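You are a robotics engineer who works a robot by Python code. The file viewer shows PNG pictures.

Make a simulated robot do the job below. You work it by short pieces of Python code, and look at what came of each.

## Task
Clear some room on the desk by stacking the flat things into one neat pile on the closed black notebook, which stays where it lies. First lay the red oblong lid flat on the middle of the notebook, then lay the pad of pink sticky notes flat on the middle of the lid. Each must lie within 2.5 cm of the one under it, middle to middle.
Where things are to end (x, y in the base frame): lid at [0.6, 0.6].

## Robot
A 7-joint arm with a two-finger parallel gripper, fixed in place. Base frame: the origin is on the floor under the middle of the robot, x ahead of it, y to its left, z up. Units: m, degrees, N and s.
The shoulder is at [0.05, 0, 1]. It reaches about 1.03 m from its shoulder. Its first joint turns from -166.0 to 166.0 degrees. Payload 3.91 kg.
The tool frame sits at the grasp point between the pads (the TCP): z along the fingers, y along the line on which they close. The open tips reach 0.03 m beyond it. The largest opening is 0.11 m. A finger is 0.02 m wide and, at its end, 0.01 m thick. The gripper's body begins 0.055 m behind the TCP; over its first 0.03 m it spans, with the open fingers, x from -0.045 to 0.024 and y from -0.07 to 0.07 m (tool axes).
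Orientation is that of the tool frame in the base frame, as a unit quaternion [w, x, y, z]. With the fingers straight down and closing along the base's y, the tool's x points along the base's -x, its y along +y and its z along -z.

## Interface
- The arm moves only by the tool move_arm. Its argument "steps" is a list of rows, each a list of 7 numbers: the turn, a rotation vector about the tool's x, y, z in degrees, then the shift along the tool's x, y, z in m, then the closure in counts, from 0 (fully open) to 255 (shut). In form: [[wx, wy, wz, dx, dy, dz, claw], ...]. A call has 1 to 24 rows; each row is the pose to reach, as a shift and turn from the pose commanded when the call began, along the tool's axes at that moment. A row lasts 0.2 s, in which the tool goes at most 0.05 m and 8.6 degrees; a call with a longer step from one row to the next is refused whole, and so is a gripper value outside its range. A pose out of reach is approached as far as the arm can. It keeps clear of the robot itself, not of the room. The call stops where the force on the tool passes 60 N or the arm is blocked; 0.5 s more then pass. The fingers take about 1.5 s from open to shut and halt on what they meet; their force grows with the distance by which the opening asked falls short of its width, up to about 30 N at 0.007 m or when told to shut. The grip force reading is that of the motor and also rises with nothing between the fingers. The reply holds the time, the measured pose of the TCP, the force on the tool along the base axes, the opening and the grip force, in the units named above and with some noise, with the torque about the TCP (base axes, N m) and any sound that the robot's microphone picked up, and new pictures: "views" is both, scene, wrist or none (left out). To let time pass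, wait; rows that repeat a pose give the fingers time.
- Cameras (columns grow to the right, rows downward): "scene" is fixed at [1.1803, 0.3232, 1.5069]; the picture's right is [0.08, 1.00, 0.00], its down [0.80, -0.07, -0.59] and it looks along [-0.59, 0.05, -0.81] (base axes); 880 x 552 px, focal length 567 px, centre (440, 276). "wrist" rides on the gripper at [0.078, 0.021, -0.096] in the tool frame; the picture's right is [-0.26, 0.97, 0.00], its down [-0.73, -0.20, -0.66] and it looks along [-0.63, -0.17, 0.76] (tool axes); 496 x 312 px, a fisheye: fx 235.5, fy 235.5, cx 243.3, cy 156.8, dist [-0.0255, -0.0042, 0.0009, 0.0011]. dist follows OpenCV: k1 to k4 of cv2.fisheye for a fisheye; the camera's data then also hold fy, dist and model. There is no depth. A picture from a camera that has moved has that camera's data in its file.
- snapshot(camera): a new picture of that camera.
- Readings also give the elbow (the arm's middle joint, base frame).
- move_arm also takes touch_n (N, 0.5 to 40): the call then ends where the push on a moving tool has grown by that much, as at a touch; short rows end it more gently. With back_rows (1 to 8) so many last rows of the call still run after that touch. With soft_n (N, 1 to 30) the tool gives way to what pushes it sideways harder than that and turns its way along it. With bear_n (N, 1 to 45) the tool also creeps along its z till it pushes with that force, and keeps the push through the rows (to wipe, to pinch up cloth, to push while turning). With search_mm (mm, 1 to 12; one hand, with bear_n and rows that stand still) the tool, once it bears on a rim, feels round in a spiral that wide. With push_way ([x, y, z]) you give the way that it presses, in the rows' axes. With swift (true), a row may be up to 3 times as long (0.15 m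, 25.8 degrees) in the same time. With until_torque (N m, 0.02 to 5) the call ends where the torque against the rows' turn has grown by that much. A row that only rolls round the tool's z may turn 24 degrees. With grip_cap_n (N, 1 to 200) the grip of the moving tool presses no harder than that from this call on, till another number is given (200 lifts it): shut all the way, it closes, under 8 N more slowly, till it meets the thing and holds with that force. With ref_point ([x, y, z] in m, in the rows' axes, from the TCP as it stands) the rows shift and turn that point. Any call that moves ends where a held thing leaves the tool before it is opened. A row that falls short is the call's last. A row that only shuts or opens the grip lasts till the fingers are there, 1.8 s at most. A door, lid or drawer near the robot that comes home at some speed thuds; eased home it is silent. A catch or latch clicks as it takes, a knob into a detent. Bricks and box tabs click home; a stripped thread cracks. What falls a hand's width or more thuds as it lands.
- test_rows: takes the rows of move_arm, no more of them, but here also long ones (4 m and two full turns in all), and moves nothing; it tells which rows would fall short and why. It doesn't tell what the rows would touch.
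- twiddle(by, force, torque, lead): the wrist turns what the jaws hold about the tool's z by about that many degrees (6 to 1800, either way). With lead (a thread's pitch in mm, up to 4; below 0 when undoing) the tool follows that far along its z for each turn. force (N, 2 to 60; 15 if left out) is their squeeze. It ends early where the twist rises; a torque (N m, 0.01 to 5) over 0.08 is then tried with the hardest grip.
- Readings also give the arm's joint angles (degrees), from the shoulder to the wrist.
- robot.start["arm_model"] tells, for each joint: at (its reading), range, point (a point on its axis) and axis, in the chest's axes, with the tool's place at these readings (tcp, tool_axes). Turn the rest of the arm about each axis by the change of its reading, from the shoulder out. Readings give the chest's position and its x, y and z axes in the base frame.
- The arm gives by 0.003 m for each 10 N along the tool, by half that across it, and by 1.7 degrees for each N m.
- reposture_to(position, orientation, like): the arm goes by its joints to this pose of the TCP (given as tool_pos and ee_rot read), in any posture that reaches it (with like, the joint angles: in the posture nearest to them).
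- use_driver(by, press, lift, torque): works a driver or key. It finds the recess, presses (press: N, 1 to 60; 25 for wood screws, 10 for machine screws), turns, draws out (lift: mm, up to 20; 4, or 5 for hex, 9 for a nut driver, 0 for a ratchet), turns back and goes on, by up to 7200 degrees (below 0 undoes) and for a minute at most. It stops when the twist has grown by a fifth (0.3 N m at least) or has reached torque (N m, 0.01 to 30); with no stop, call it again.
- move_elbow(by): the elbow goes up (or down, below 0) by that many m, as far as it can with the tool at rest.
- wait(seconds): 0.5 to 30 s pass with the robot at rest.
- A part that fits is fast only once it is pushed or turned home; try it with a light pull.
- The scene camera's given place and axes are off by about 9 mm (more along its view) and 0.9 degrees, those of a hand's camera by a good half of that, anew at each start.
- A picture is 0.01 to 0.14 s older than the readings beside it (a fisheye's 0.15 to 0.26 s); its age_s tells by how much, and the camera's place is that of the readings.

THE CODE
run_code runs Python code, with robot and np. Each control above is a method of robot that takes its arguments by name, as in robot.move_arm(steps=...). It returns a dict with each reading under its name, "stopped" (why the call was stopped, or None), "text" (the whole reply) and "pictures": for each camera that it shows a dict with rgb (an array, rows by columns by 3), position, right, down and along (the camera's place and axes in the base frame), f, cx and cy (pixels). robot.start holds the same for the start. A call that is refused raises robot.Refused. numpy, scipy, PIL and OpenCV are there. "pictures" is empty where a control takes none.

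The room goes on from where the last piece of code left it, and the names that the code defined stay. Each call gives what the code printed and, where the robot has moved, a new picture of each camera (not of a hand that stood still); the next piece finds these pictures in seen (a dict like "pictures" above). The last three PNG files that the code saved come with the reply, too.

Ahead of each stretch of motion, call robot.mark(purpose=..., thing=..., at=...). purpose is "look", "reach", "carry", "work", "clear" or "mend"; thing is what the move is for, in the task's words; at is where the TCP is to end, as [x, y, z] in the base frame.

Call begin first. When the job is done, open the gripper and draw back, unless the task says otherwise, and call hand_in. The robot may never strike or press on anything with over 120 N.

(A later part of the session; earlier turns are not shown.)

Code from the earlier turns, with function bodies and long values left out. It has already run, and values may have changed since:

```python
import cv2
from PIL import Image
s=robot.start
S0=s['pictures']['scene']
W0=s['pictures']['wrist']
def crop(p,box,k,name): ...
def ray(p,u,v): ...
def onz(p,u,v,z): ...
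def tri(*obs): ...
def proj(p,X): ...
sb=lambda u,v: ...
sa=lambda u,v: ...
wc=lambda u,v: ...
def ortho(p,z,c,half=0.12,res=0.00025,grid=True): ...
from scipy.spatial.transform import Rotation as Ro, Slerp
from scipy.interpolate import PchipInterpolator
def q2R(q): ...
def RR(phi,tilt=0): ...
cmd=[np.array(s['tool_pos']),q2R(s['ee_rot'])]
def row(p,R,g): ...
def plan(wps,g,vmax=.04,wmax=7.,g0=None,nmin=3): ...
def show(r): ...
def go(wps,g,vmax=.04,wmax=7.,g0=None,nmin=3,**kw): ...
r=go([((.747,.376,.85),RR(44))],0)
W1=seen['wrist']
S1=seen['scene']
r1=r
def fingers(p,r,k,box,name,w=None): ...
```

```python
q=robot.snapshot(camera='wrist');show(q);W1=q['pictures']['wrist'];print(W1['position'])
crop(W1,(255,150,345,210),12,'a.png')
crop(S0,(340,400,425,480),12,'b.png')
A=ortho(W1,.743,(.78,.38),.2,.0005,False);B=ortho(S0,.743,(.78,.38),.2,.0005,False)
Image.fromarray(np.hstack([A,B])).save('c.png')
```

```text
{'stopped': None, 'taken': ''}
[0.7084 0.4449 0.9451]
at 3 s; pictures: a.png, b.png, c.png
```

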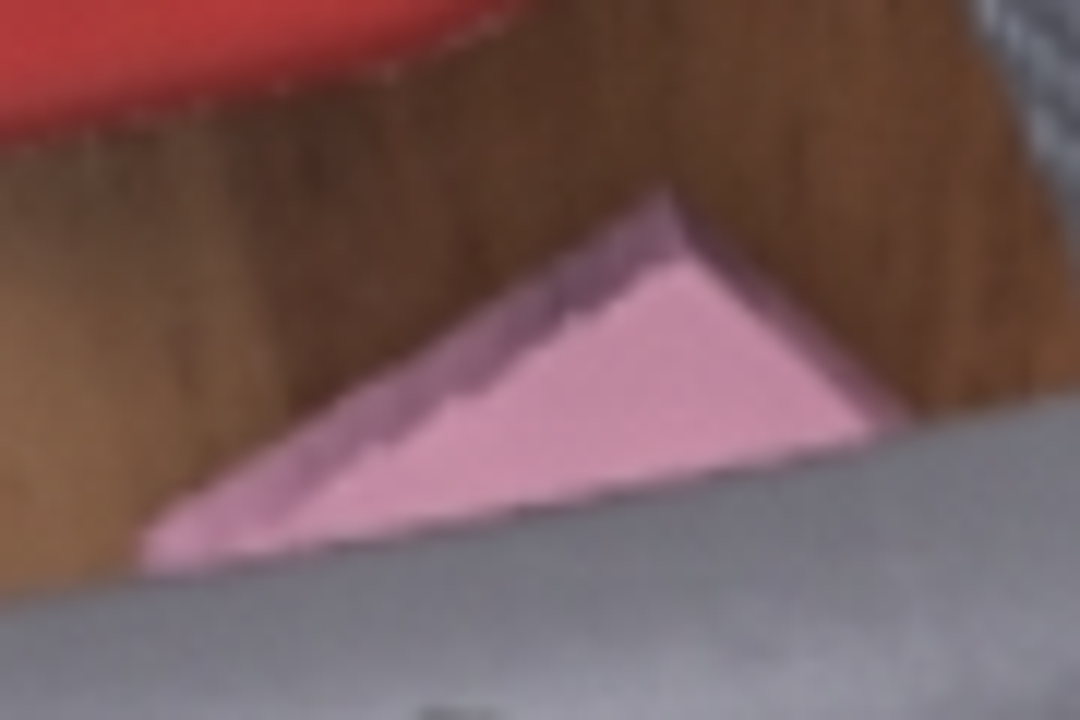

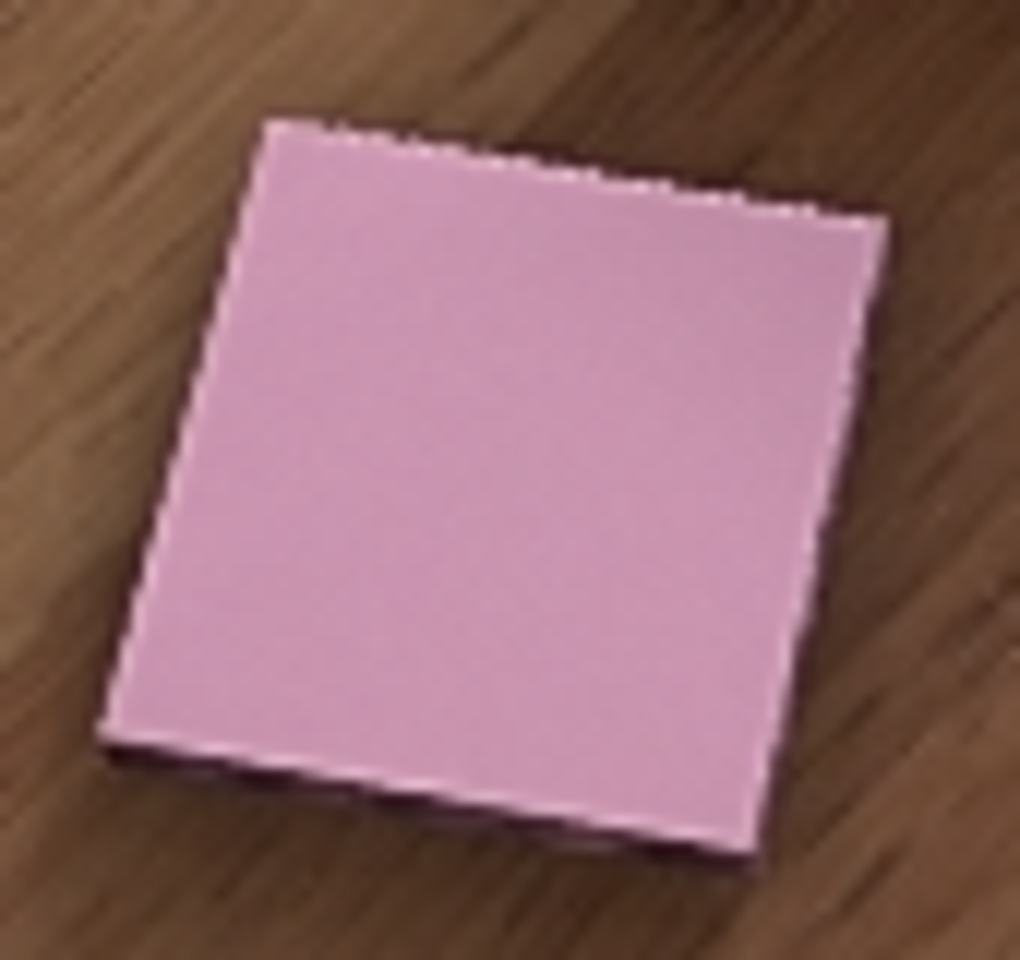

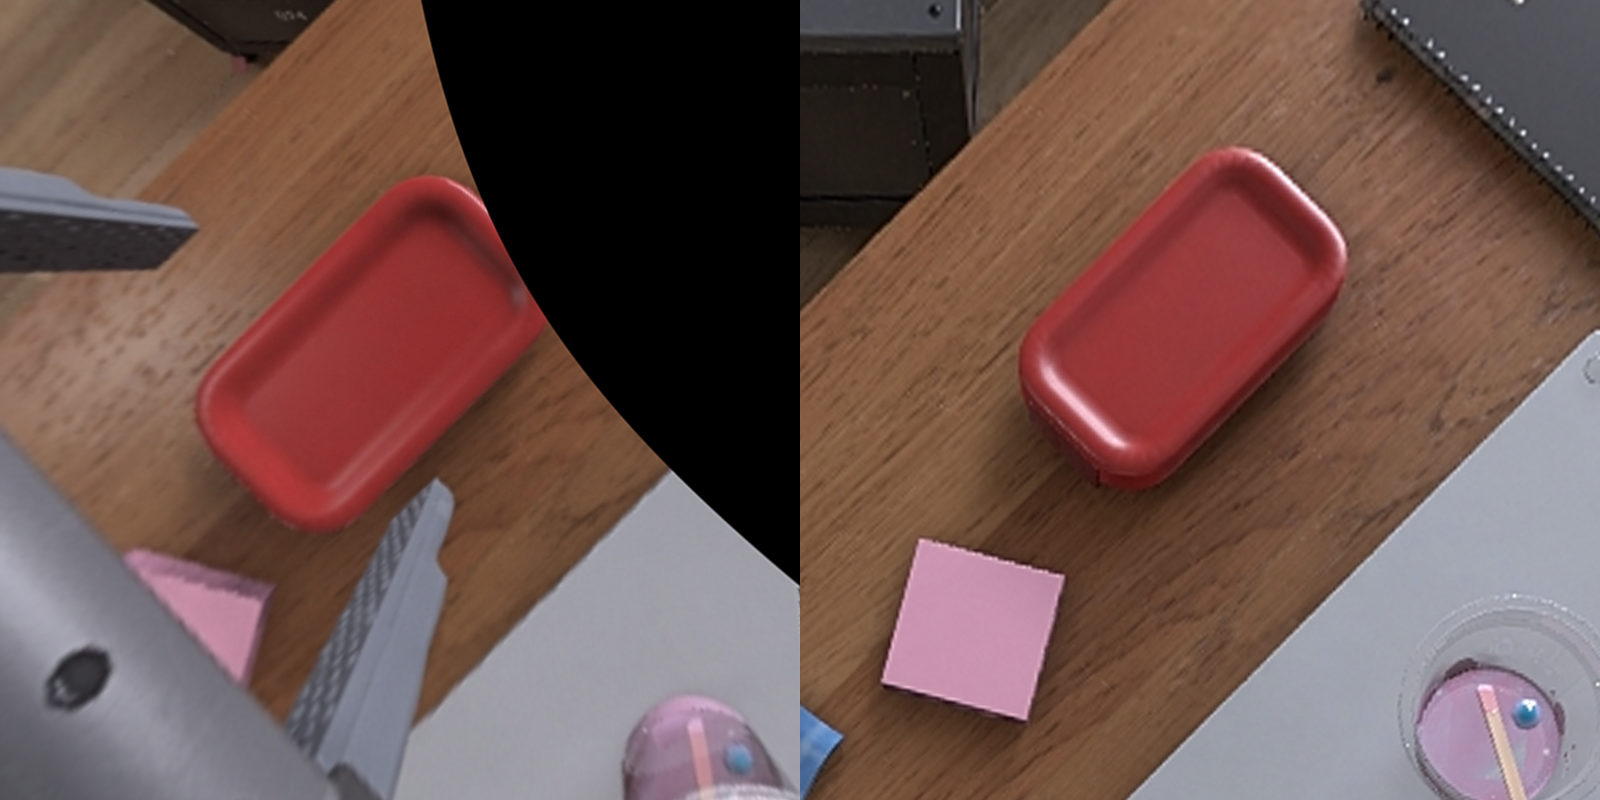

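```python
from scipy.optimize import least_squares
def corr(p,x):
    e=x[6:12] if p.get('model')=='fisheye' else x[:6]
    M=np.stack([p['right'],p['down'],p['along']],1);M2=M@Ro.from_rotvec(e[3:]).as_matrix()
    return {**p,'position':p['position']+M@e[:3],'right':M2[:,0],'down':M2[:,1],'along':M2[:,2]}
def tp(r,x,sg,z=.03): return np.array(r['tool_pos'])+q2R(r['ee_rot']).apply([x,sg*r['width']/2,z])
known=[(S0,tp(s,-.01,-1),(367.75,83.75)),(S0,tp(s,-.01,1),(441.9,80)),(S1,tp(r1,-.01,1),(469.9,337.4)),(S1,tp(r1,-.01,-1),(412.3,294.7)),
 (W1,tp(r1,.01,-1),(80+311/4,130)),(W1,tp(r1,-.01,-1),(80+357/4,598/4)),(W1,tp(r1,.01,1),(80+955/4,93)),(W1,tp(r1,-.01,1),(80+965/4,482/4))]
# (level key, observations)
pts=[('nb',[sb(402,137),wc(652,70)]),('nb',[sb(1003,463),wc(927,374)]),('nb',[sb(750,795),wc(735,592)]),('nb',[sb(433,357),wc(650,298)]),
 ('pad',[(S0,340+890/12,400+216/12),(W1,255+688/12,150+254/12)])]
def hp(im):
    g=cv2.cvtColor(im,cv2.COLOR_RGB2GRAY).astype(np.float32);return cv2.GaussianBlur(g,(0,0),1.5)-cv2.GaussianBlur(g,(0,0),7)
a,b=hp(A),hp(B)
def o2w(u,v): return np.array([.78-.2+v*.0005,.38-.2+u*.0005,.743])
for (u,v) in [(370,90),(300,170),(245,255),(110,340),(130,440),(530,430),(590,470),(510,540),(320,590)]:
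    h=36;T=a[v-h:v+h,u-h:u+h];m=cv2.matchTemplate(b[v-h-35:v+h+35,u-h-35:u+h+35],T,cv2.TM_CCOEFF_NORMED)
    _,mx,_,l=cv2.minMaxLoc(m);print((u,v),round(mx,2),l[0]-35,l[1]-35)
    if mx>.5: pts.append(('desk',[(W1,*proj(W1,o2w(u,v))[0]),(S0,*proj(S0,o2w(u+l[0]-35,v+l[1]-35))[0])]))
def BA():
    keys=sorted({k for k,_ in pts})
    X0=[tri(*o)[0] for _,o in pts]
    x0=np.r_[np.zeros(12),[.75]*len(keys),np.array(X0)[:,:2].ravel()]
    sig=np.r_[.005,.005,.009,[.009]*3,.003,.003,.005,[.005]*3]
    def res(x):
        o=[x[:12]/sig]
        for p,X,uv in known:o.append((proj(corr(p,x),X)[0]-uv)/1.0)
        for i,(k,ob) in enumerate(pts):
            X=np.r_[x[12+len(keys)+2*i:][:2],x[12+keys.index(k)]]
            for p,u,v in ob:o.append((proj(corr(p,x),X)[0]-(u,v))/.7)
        return np.concatenate(o)
    so=least_squares(res,x0,loss='soft_l1',x_scale=.01);sd=np.sqrt(np.diag(np.linalg.inv(so.jac.T@so.jac)))
    print(so.x[:12].round(4),dict(zip(keys,so.x[12:].round(4))),sd[12:12+len(keys)].round(4));print(so.fun.round(1))
    return so.x
xc=BA()
Image.fromarray(ortho(corr(W1,xc),.76,(.75,.37))).save('a.png')
Image.fromarray(ortho(corr(S0,xc),.76,(.75,.37))).save('b.png')
Image.fromarray(ortho(corr(W0,xc),.76,(.75,.37))).save('c.png')
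```

```text
(370, 90) 0.93 -14 -5
(300, 170) 0.92 -15 -3
(245, 255) 0.73 -14 -3
(110, 340) 0.48 -15 1
(130, 440) 0.79 -14 -1
(530, 430) 0.9 -9 -3
(590, 470) 0.9 -8 -3
(510, 540) 0.84 -10 -2
(320, 590) 0.54 -10 -2
[ 0.0044  0.0022 -0.0245  0.0008  0.004   0.0031  0.0026 -0.0003 -0.0047
  0.0022 -0.0006 -0.0034] {'desk': np.float64(0.7383), 'nb': np.float64(0.7489), 'pad': np.float64(0.7492)} [0.0016 0.0021 0.0019]
[ 0.9  0.4 -2.7  0.1  0.4  0.3  0.9 -0.1 -0.9  0.4 -0.1 -0.7  0.7 -0.4
 -0.1 -0.5 -0.5 -0.2  0.9  0.7  0.1 -0.   0.5  1.9 -0.1  0.  -0.2 -1.1
 -1.1 -0.9  1.4  0.7  0.2  0.2 -0.4 -0.4  0.2  0.1 -0.4 -0.3  0.   0.3
 -0.  -0.3  0.2  0.1 -0.1  0.1 -0.  -0.1 -0.1  0.1 -0.   0.2  0.2 -0.1
 -0.1 -0.   0.1  0.2 -0.2  0.2  0.3  0.2  0.2 -0.2 -0.4  0.   0.3 -0.2
 -0.5  0.   0.   0.1  0.1 -0.1 -0.1 -0.2 -0.   0.2]
at 3 s; pictures: a.png, b.png, c.png
```

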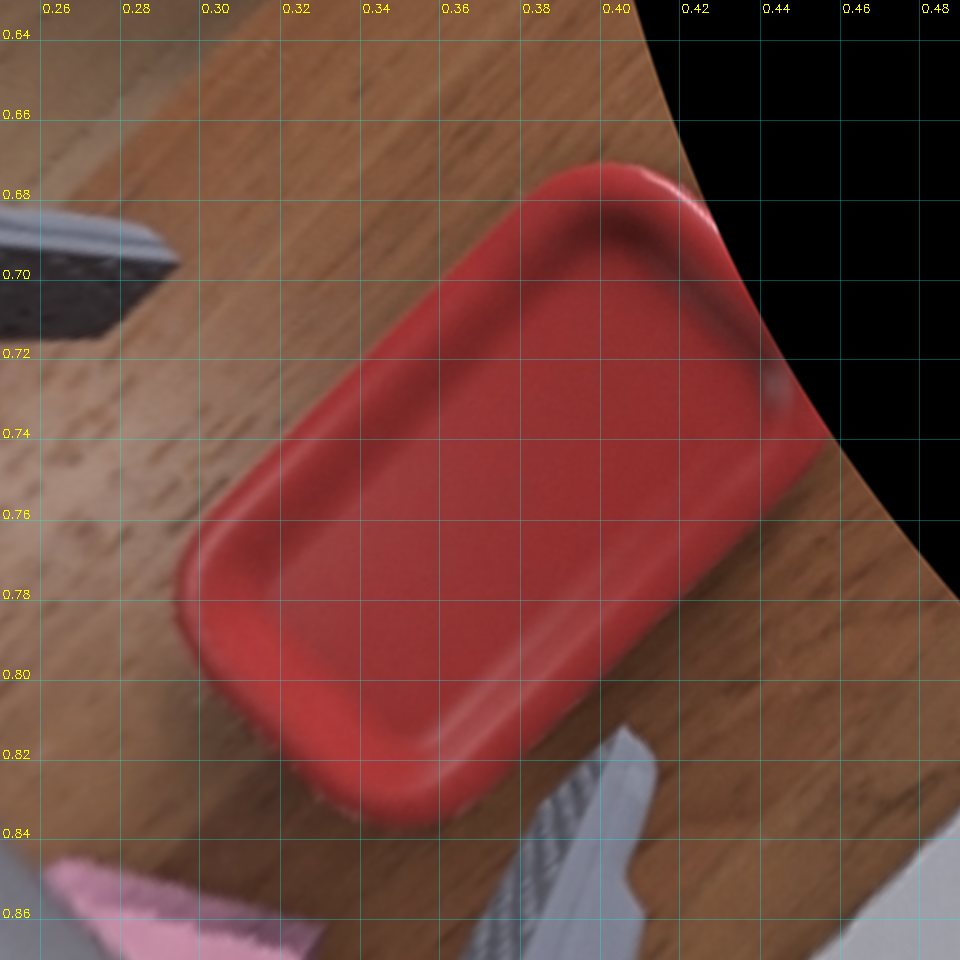

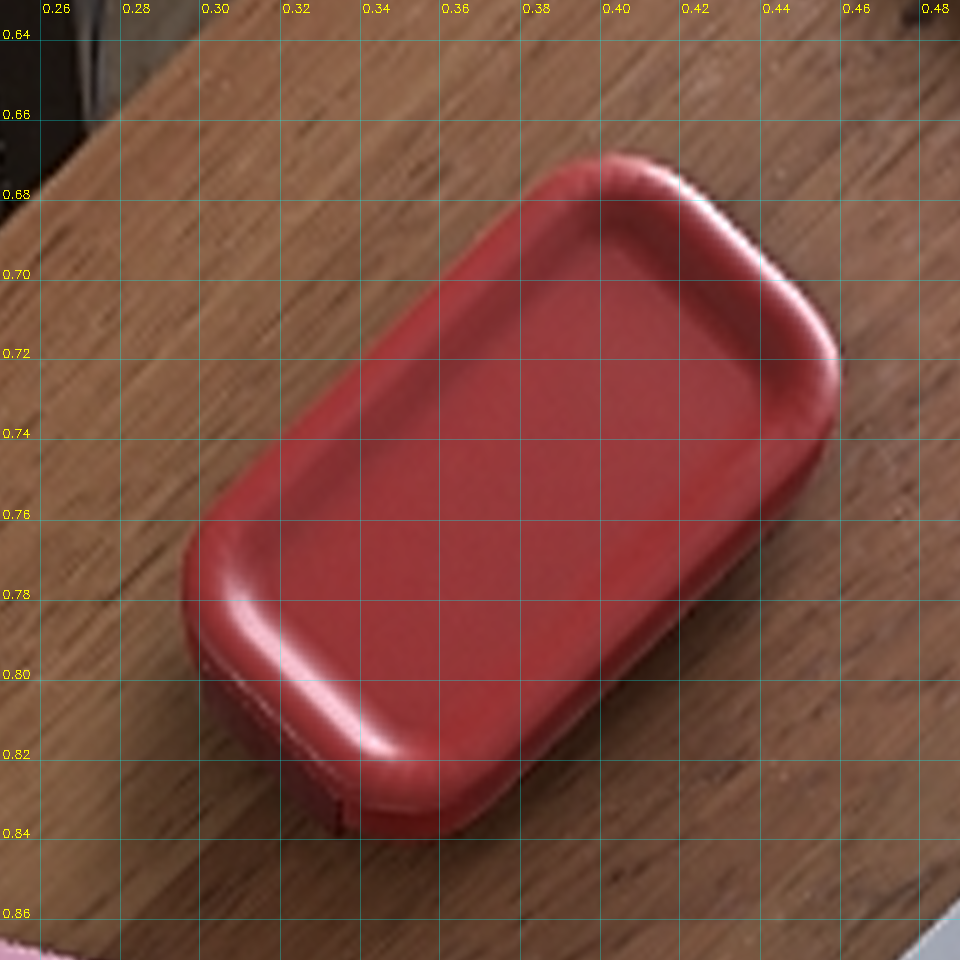

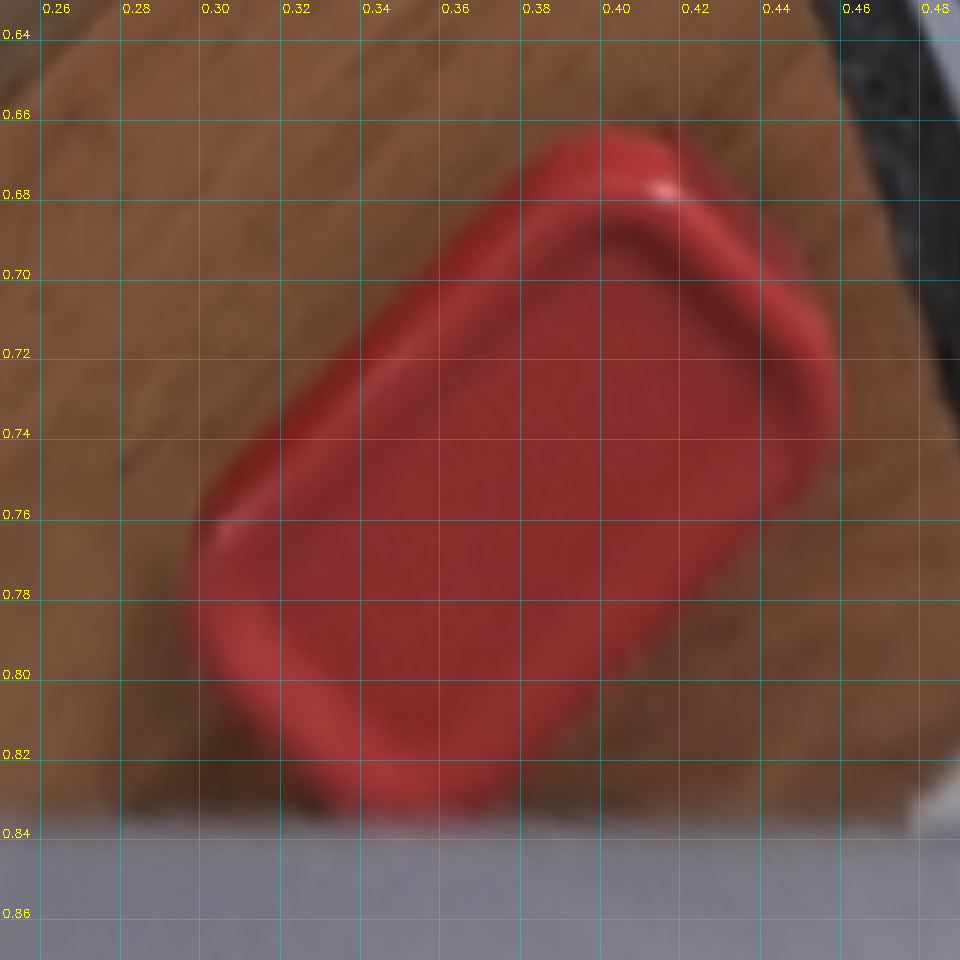

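```python
robot.mark(purpose='reach',thing='red oblong lid',at=[.752,.3775,.774])
r=go([((.7525,.3783,.803),RR(45))],0,vmax=.02)
if abs(r['tool_pos'][0]+r['tool_pos'][1]-1.1295)<.003:
    r=go([((.7525,.3783,.7745),RR(45))],0,vmax=.01,touch_n=4)
```

```text
4 rows
{'stopped': None, 'time_s': 4.3, 'tool_pos': [0.7524, 0.3776, 0.8036], 'ee_rot': [0.001, 0.382, 0.924, -0.001], 'wrist_force': [-0.4, 0.5, 0.5], 'torque': [-0.03, 0.0, 0.01], 'width': 0.1098, 'grasp_force': 0.0, 'joint angles': [-31.3, 70.2, -8.9, 39.7, 8.7, 70.5, 70.3], 'elbow': [0.4026, 0.2078, 1.1053], "joints allow a turn about the tool's z of": [110.0, -260.0]}
4 rows
{'stopped': None, 'time_s': 5.9, 'tool_pos': [0.7518, 0.3803, 0.7737], 'ee_rot': [0.001, 0.382, 0.924, -0.001], 'wrist_force': [0.3, 0.3, 0.6], 'torque': [0.0, -0.01, -0.01], 'width': 0.1098, 'grasp_force': 0.0, 'joint angles': [-31.3, 72.3, -8.7, 39.8, 8.7, 68.3, 70.3], 'elbow': [0.4082, 0.2127, 1.0917], "joints allow a turn about the tool's z of": [110.0, -260.0]}
at 6 s; pictures: scene, wrist
```

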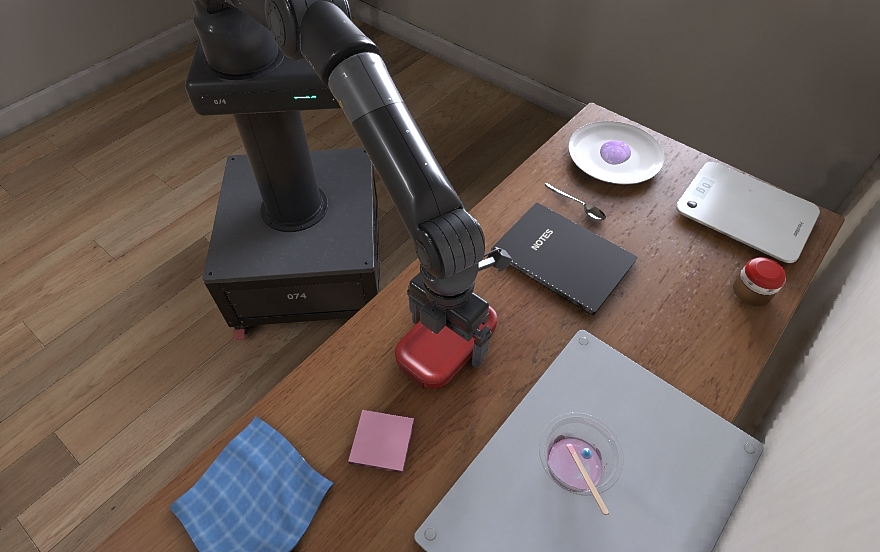

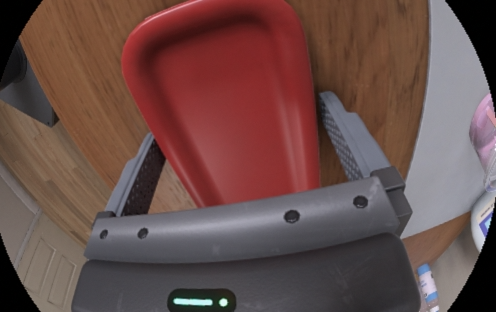

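```python
W2=seen['wrist'];S2=seen['scene'];r2=r
r=robot.move_arm(steps=[[0,0,0,0,0,0,255]],grip_cap_n=18);show(r);rg=r
Sc=corr(S0,xc)
N=np.array([onz(Sc,*sb(*q)[1:],.749) for q in [(402,137),(1003,463),(750,795),(125,415)]])
P=np.array([onz(Sc,340+u/12,400+v/12,.749) for u,v in [(265,117),(890,216),(755,853),(98,738)]])
for Q in(N,P):
    e=Q-np.roll(Q,1,0);print(Q.mean(0).round(4),np.linalg.norm(e,axis=1).round(4),np.degrees(np.arctan2(e[:,1],e[:,0])).round(1))
```

```text
{'stopped': None, 'time_s': 7.8, 'tool_pos': [0.7514, 0.3807, 0.774], 'ee_rot': [0.001, 0.382, 0.924, -0.001], 'wrist_force': [-0.1, 0.0, 2.4], 'mean force': [0.23, -0.02, 0.48], 'torque': [-0.04, 0.03, 0.04], 'width': 0.0973, 'grasp_force': 14.9, 'joint angles': [-31.3, 72.2, -8.7, 39.9, 8.7, 68.3, 70.3], 'elbow': [0.4082, 0.2127, 1.0917], "joints allow a turn about the tool's z of": [110.0, -260.0]}
[0.5998 0.5974 0.749 ] [0.1452 0.2069 0.1467 0.2089] [ 135.3   46.2  -43.9 -134.2]
[0.9056 0.2711 0.749 ] [0.076  0.0768 0.0766 0.0766] [ 165.1   75.6  -15.  -104.8]
at 8 s; pictures: scene, wrist
```

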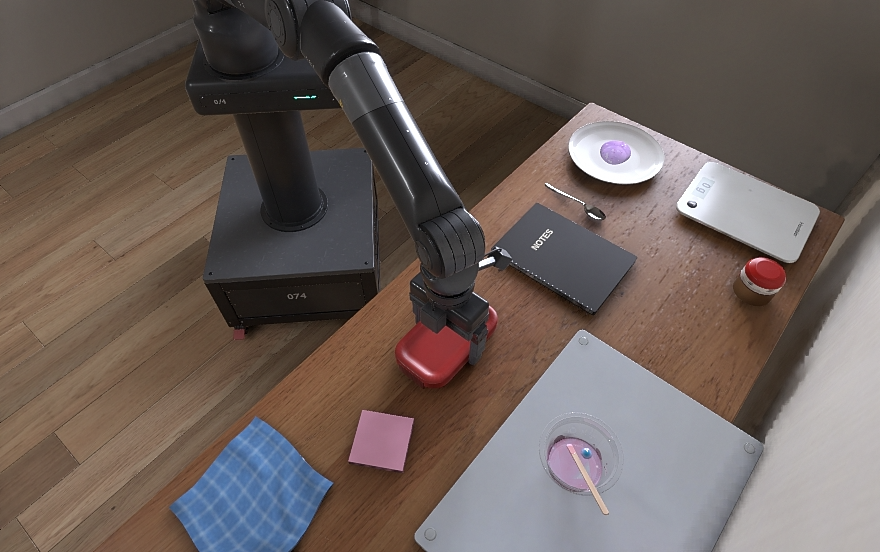

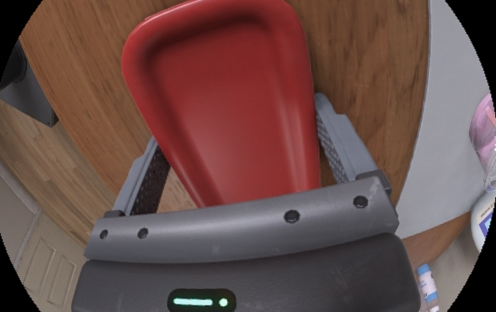

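```python
robot.mark(purpose='carry',thing='red oblong lid',at=[.598,.596,.785])
r=go([((.751,.380,.812),RR(46)),((.72,.425,.845),RR(64)),((.625,.558,.84),RR(122)),((.598,.596,.806),RR(136))],255)
q=robot.snapshot(camera='scene')['pictures']['scene'];S3=q;r3=r
W3=robot.snapshot(camera='wrist')['pictures']['wrist']
crop(q,(470,160,660,330),6,'a.png')
Image.fromarray(ortho(corr(W3,xc),.749,(.6,.6),.15,.0003)).save('b.png')
Image.fromarray(ortho(corr(W3,xc),.76+r['tool_pos'][2]-.774,(.6,.6),.15,.0003)).save('c.png')
```

```text
14 rows
{'stopped': None, 'time_s': 11.1, 'tool_pos': [0.5984, 0.5958, 0.8035], 'ee_rot': [0.0, -0.392, 0.92, 0.001], 'wrist_force': [-0.3, 0.7, -0.4], 'torque': [0.01, 0.01, 0.0], 'width': 0.0973, 'grasp_force': 15.5, 'joint angles': [-45.8, 73.5, 5.5, 32.6, -5.5, 73.8, 2.8], 'elbow': [0.336, 0.2979, 1.0816], "joints allow a turn about the tool's z of": [180.0, -180.0]}
at 11 s; pictures: scene, wrist, a.png, b.png, c.png
```

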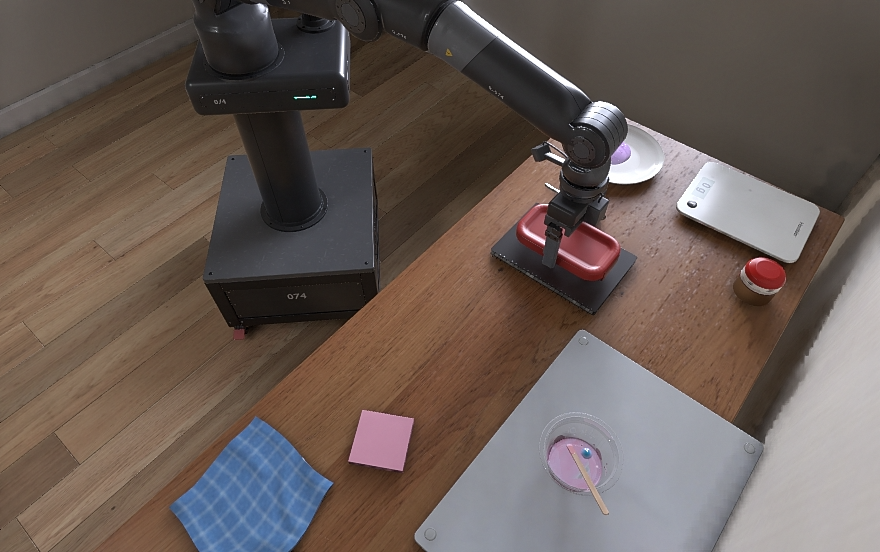

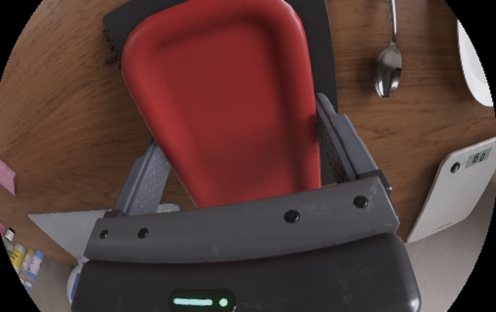

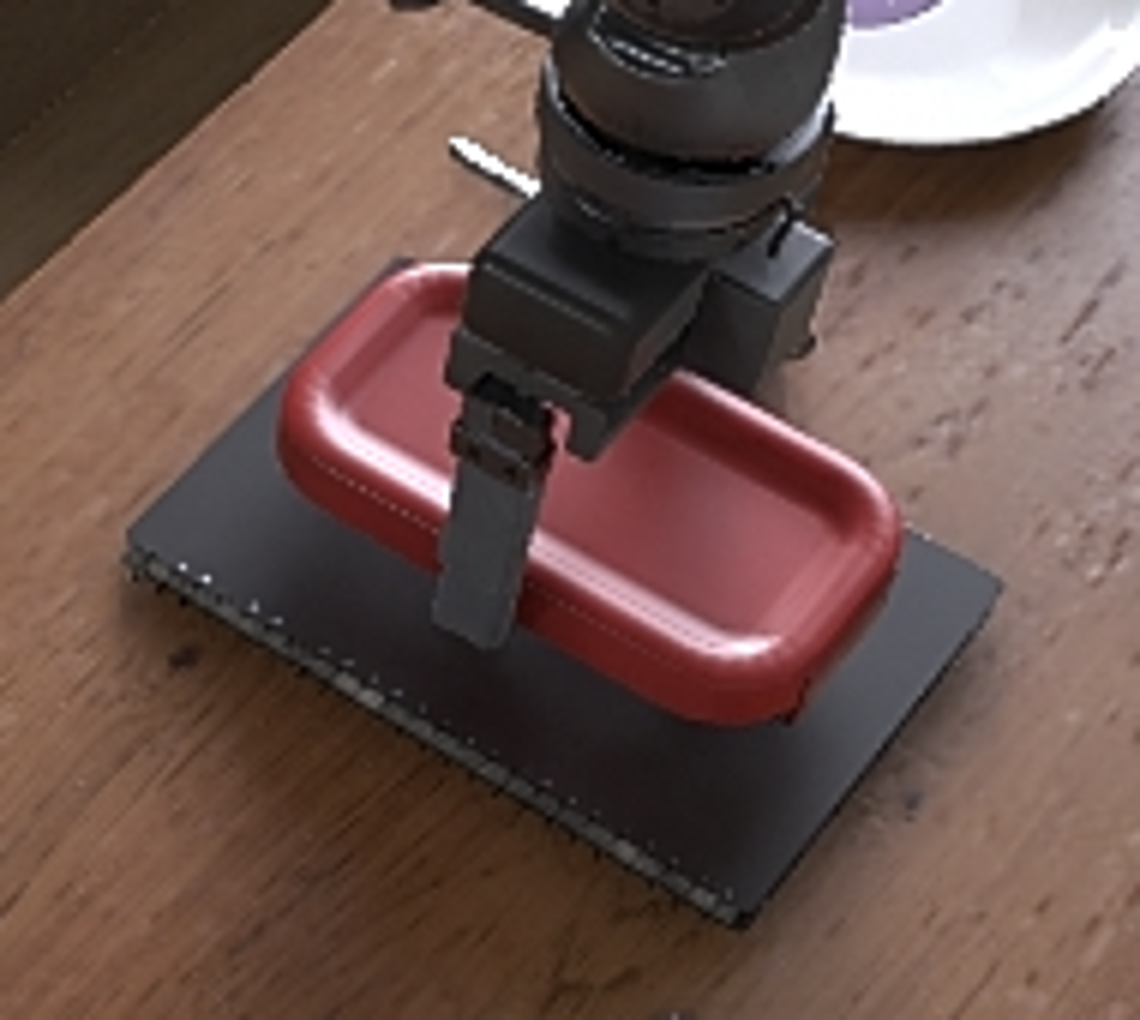

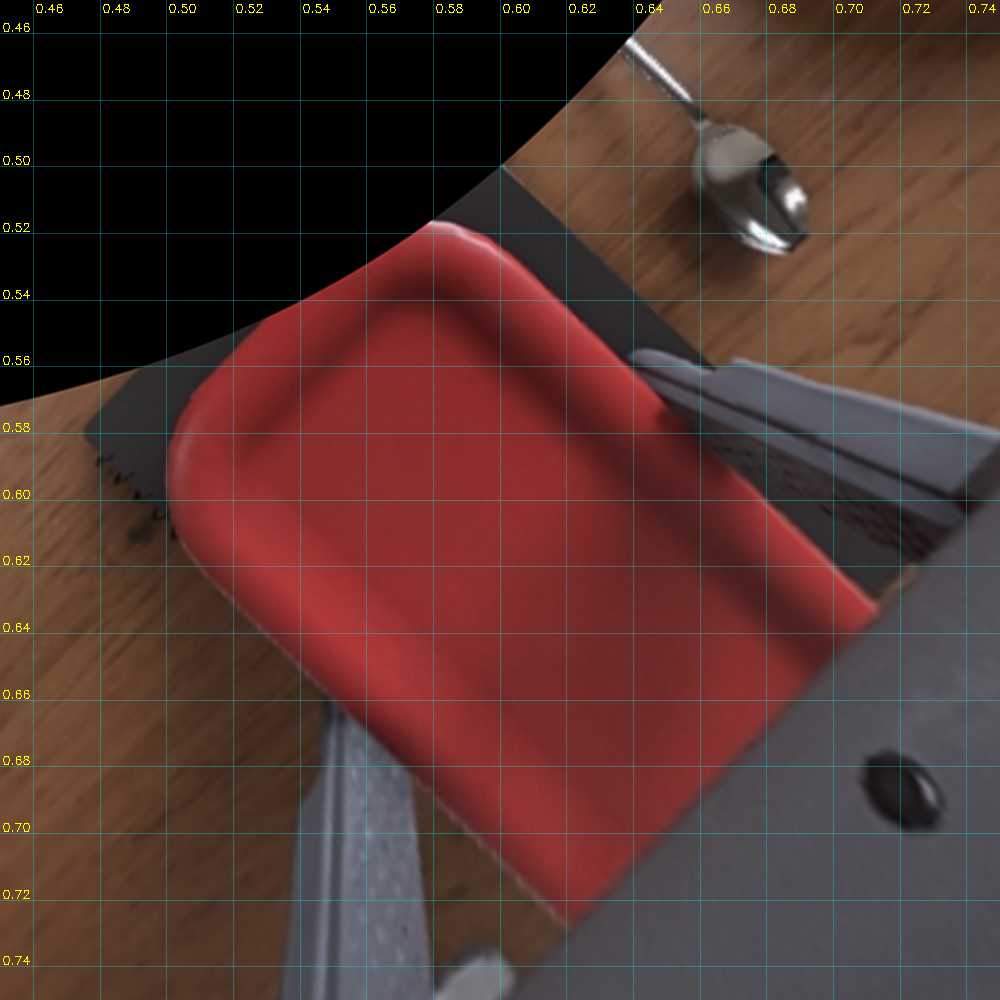

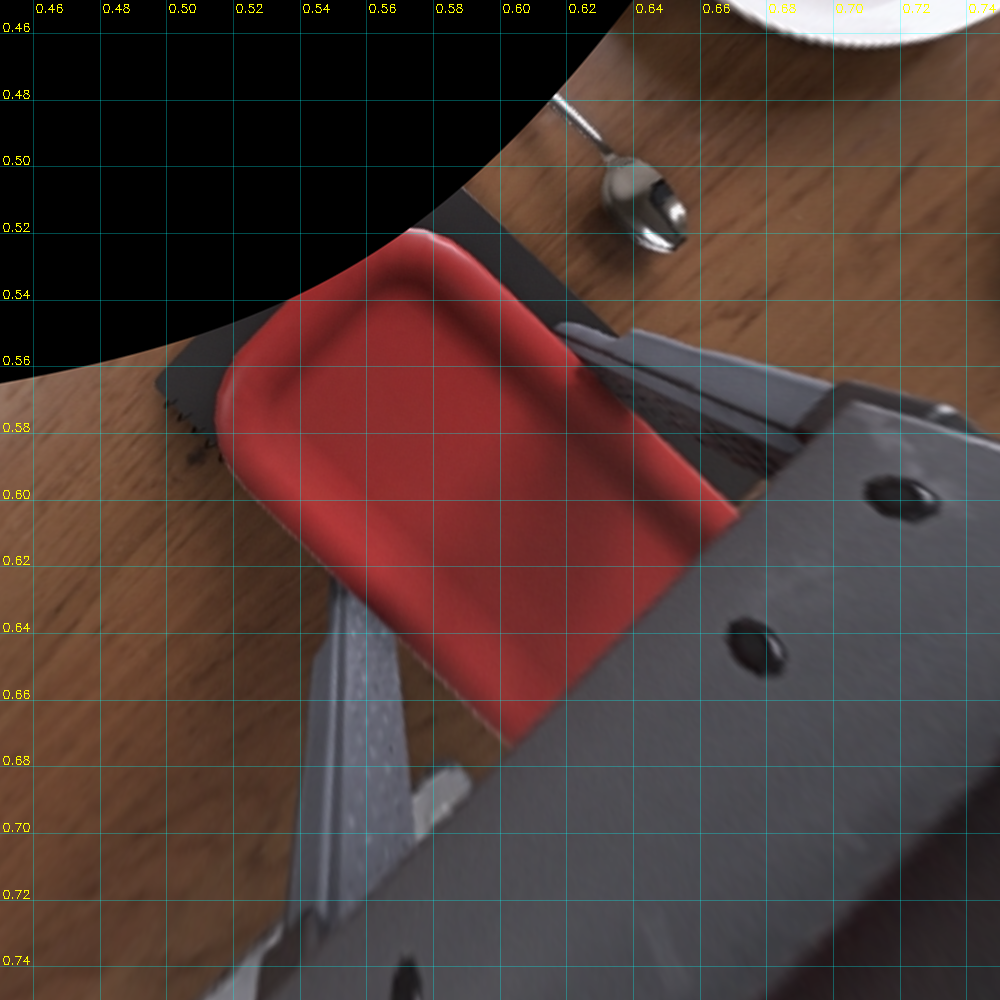

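```python
r=go([((.5985,.597,.781),RR(136))],255,vmax=.004,touch_n=2.5)
r4=r
```

```text
8 rows
{'stopped': "stopped in row 7: the force on the tool changed by as much as was asked; the commanded pose now lies on the row's line, as far along as the tool got", 'time_s': 13.0, 'tool_pos': [0.5973, 0.5979, 0.7881], 'ee_rot': [0.001, -0.39, 0.921, 0.001], 'wrist_force': [-0.9, 0.0, 1.1], 'torque': [-0.02, -0.01, 0.03], 'width': 0.0973, 'grasp_force': 15.4, 'joint angles': [-46.0, 74.9, 5.5, 32.1, -5.5, 72.9, 3.0], 'elbow': [0.3341, 0.3029, 1.0742], "joints allow a turn about the tool's z of": [180.0, -180.0], 'stopped in row 7': "the force on the tool changed by as much as was asked; the commanded pose now lies on the row's line, as far along as the tool got"}
at 13 s; pictures: scene, wrist
```

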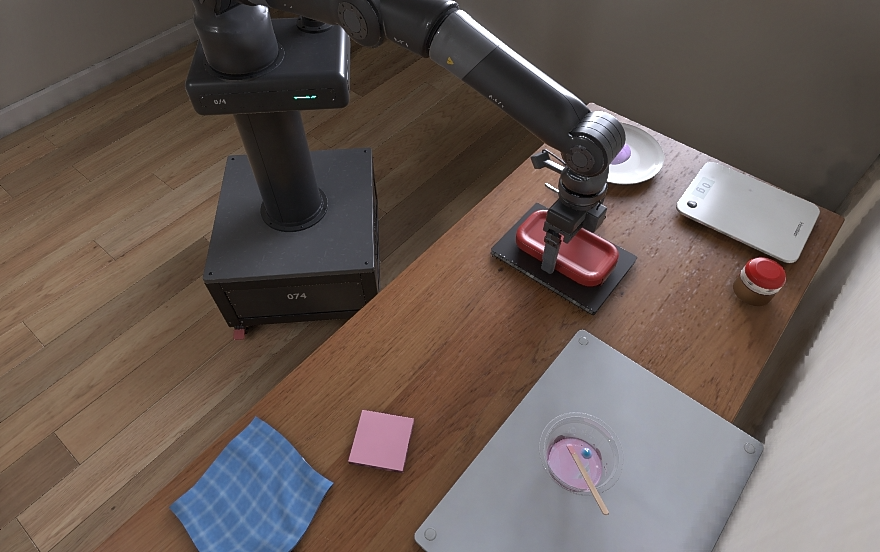

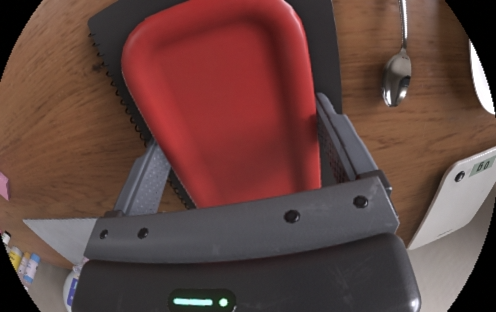

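```python
W4=seen['wrist']
def padpose(c,phi,t,zlow):
    R=RR(phi,t);p=np.r_[c[:2],0]-R.apply([.003,0,.026]);p[2]=zlow-R.apply([.01,0,.03])[2];return p,R
for t in (-18,-20,-22,-24,-26):
    p,R=padpose([.9056,.2711],75.3,t,.739)
    print(t,p.round(4),robot.test_rows(steps=[row(cmd[0]+[0,0,.06],cmd[1],0),row(p-R.apply([0,0,.06]),R,0),row(p,R,0),row(p+[.005,.002,0],R,0),row(p+[.015,.005,0],R,0)])['text'])
```

```text
-18 [0.9006 0.2724 0.7706] would fall short: row 3, 4, 5 (row 3: the arm is stretched; short by 0.06 m and 0.0 degrees; no clear posture reaches the last pose from here)
-20 [0.8997 0.2726 0.7706] would fall short: row 3, 4, 5 (row 3: the arm is stretched; short by 0.035 m and 0.0 degrees; no clear posture reaches the last pose from here; it does with the tool turned by [14.0, -26.0, 7.0] degrees about the base axes)
-22 [0.8989 0.2729 0.7706] would fall short: row 3, 4, 5 (row 3: the arm is stretched; short by 0.01 m and 0.0 degrees; no clear posture reaches the last pose from here; it does with the tool turned by [14.0, -25.0, 8.0] degrees about the base axes)
-24 [0.898  0.2731 0.7705] would fall short: row 4, 5 (row 4: the arm is stretched; short by 0.005 m and 0.0 degrees; no clear posture reaches the last pose from here; it does with the tool turned by [13.0, -25.0, 9.0] degrees about the base axes)
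-26 [0.8972 0.2733 0.7703] would fall short: row 5 (row 5: the arm is stretched; short by 0.01 m and 0.0 degrees; no clear posture reaches the last pose from here; it does with the tool turned by [13.0, -25.0, 9.0] degrees about the base axes)
at 13 s; pictures: scene, wrist
```

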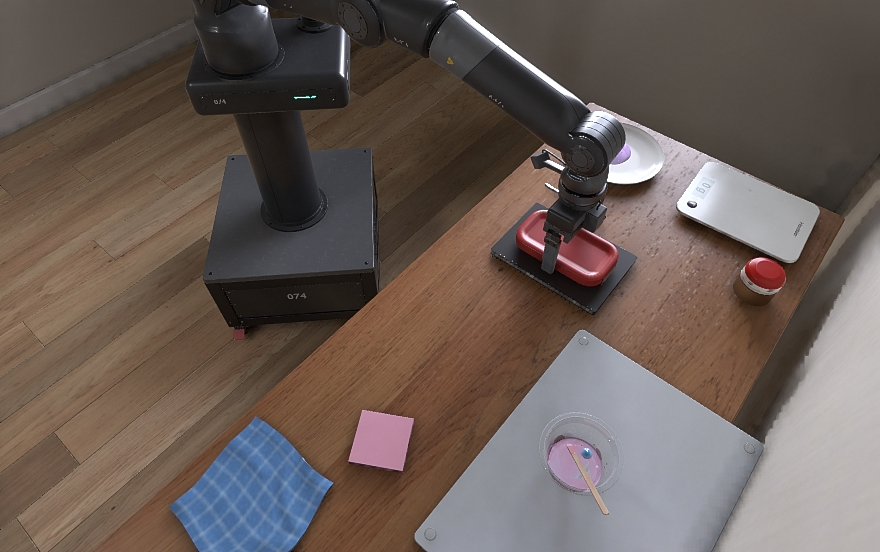

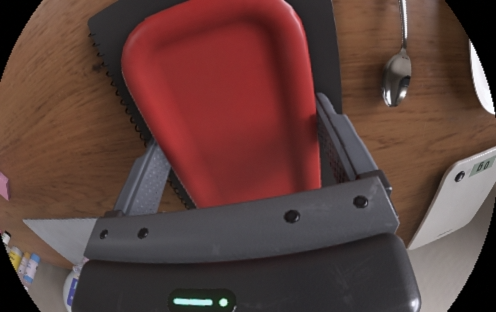

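```python
pg,Rg=padpose([.9056,.2711],75.3,-28,.7395)
robot.mark(purpose='clear',thing='red oblong lid',at=[.597,.598,.83])
r=robot.move_arm(steps=[[0,0,0,0,0,0,0]]);show(r)
assert r['width']>.105
r=go([((cmd[0][0],cmd[0][1],.83),cmd[1])],0,vmax=.025)
robot.mark(purpose='reach',thing='pad of pink sticky notes',at=pg.round(4).tolist())
ph=pg-Rg.apply([0,0,.05])
r=go([((.63,.56,.855),RR(129,-4)),((.83,.32,.85),RR(82,-25)),(ph,Rg)],15,g0=0)
r5=r;S5=robot.snapshot(camera='scene')['pictures']['scene'];W5=robot.snapshot(camera='wrist')['pictures']['wrist']
print(ph,(Rg.inv()*q2R(r['ee_rot'])).as_rotvec(degrees=True))
crop(W5,(140,40,360,220),5,'a.png')
Image.fromarray(ortho(corr(W5,xc),.749,(.9,.27))).save('b.png')
Image.fromarray(ortho(corr(S5,xc),.774,(.6,.6),.15,.0003)).save('c.png')
```

```text
{'stopped': None, 'time_s': 13.8, 'tool_pos': [0.5974, 0.5979, 0.7876], 'ee_rot': [0.001, -0.39, 0.921, 0.001], 'wrist_force': [0.4, -0.4, 0.6], 'mean force': [-0.43, -0.08, 0.41], 'torque': [0.02, -0.01, -0.04], 'width': 0.1099, 'grasp_force': 0.0, 'joint angles': [-46.0, 75.0, 5.5, 32.0, -5.5, 73.0, 3.0], 'elbow': [0.3341, 0.3029, 1.0742], "joints allow a turn about the tool's z of": [180.0, -180.0]}
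3 rows
{'stopped': None, 'time_s': 14.8, 'tool_pos': [0.5975, 0.5968, 0.8291], 'ee_rot': [0.001, -0.39, 0.921, 0.001], 'wrist_force': [0.8, -0.3, -0.1], 'torque': [0.0, 0.04, -0.05], 'width': 0.1099, 'grasp_force': 0.2, 'joint angles': [-46.0, 72.2, 5.5, 31.6, -5.4, 76.2, 3.0], 'elbow': [0.3363, 0.2998, 1.0887], "joints allow a turn about the tool's z of": [180.0, -180.0]}
12 rows
{'stopped': None, 'time_s': 17.8, 'tool_pos': [0.8732, 0.2796, 0.814], 'ee_rot': [0.239, 0.124, 0.963, -0.031], 'wrist_force': [0.0, 0.1, -0.1], 'torque': [0.01, 0.0, 0.04], 'width': 0.1051, 'grasp_force': 0.0, 'joint angles': [-28.2, 69.9, -15.9, 43.3, -3.6, 45.8, 42.2], 'elbow': [0.414, 0.1858, 1.1098], "joints allow a turn about the tool's z of": [140.0, -230.0]}
[0.87365018 0.27948188 0.81483052] [ 0.01291601  0.12038261 -0.02867461]
at 18 s; pictures: scene, wrist, a.png, b.png, c.png
```

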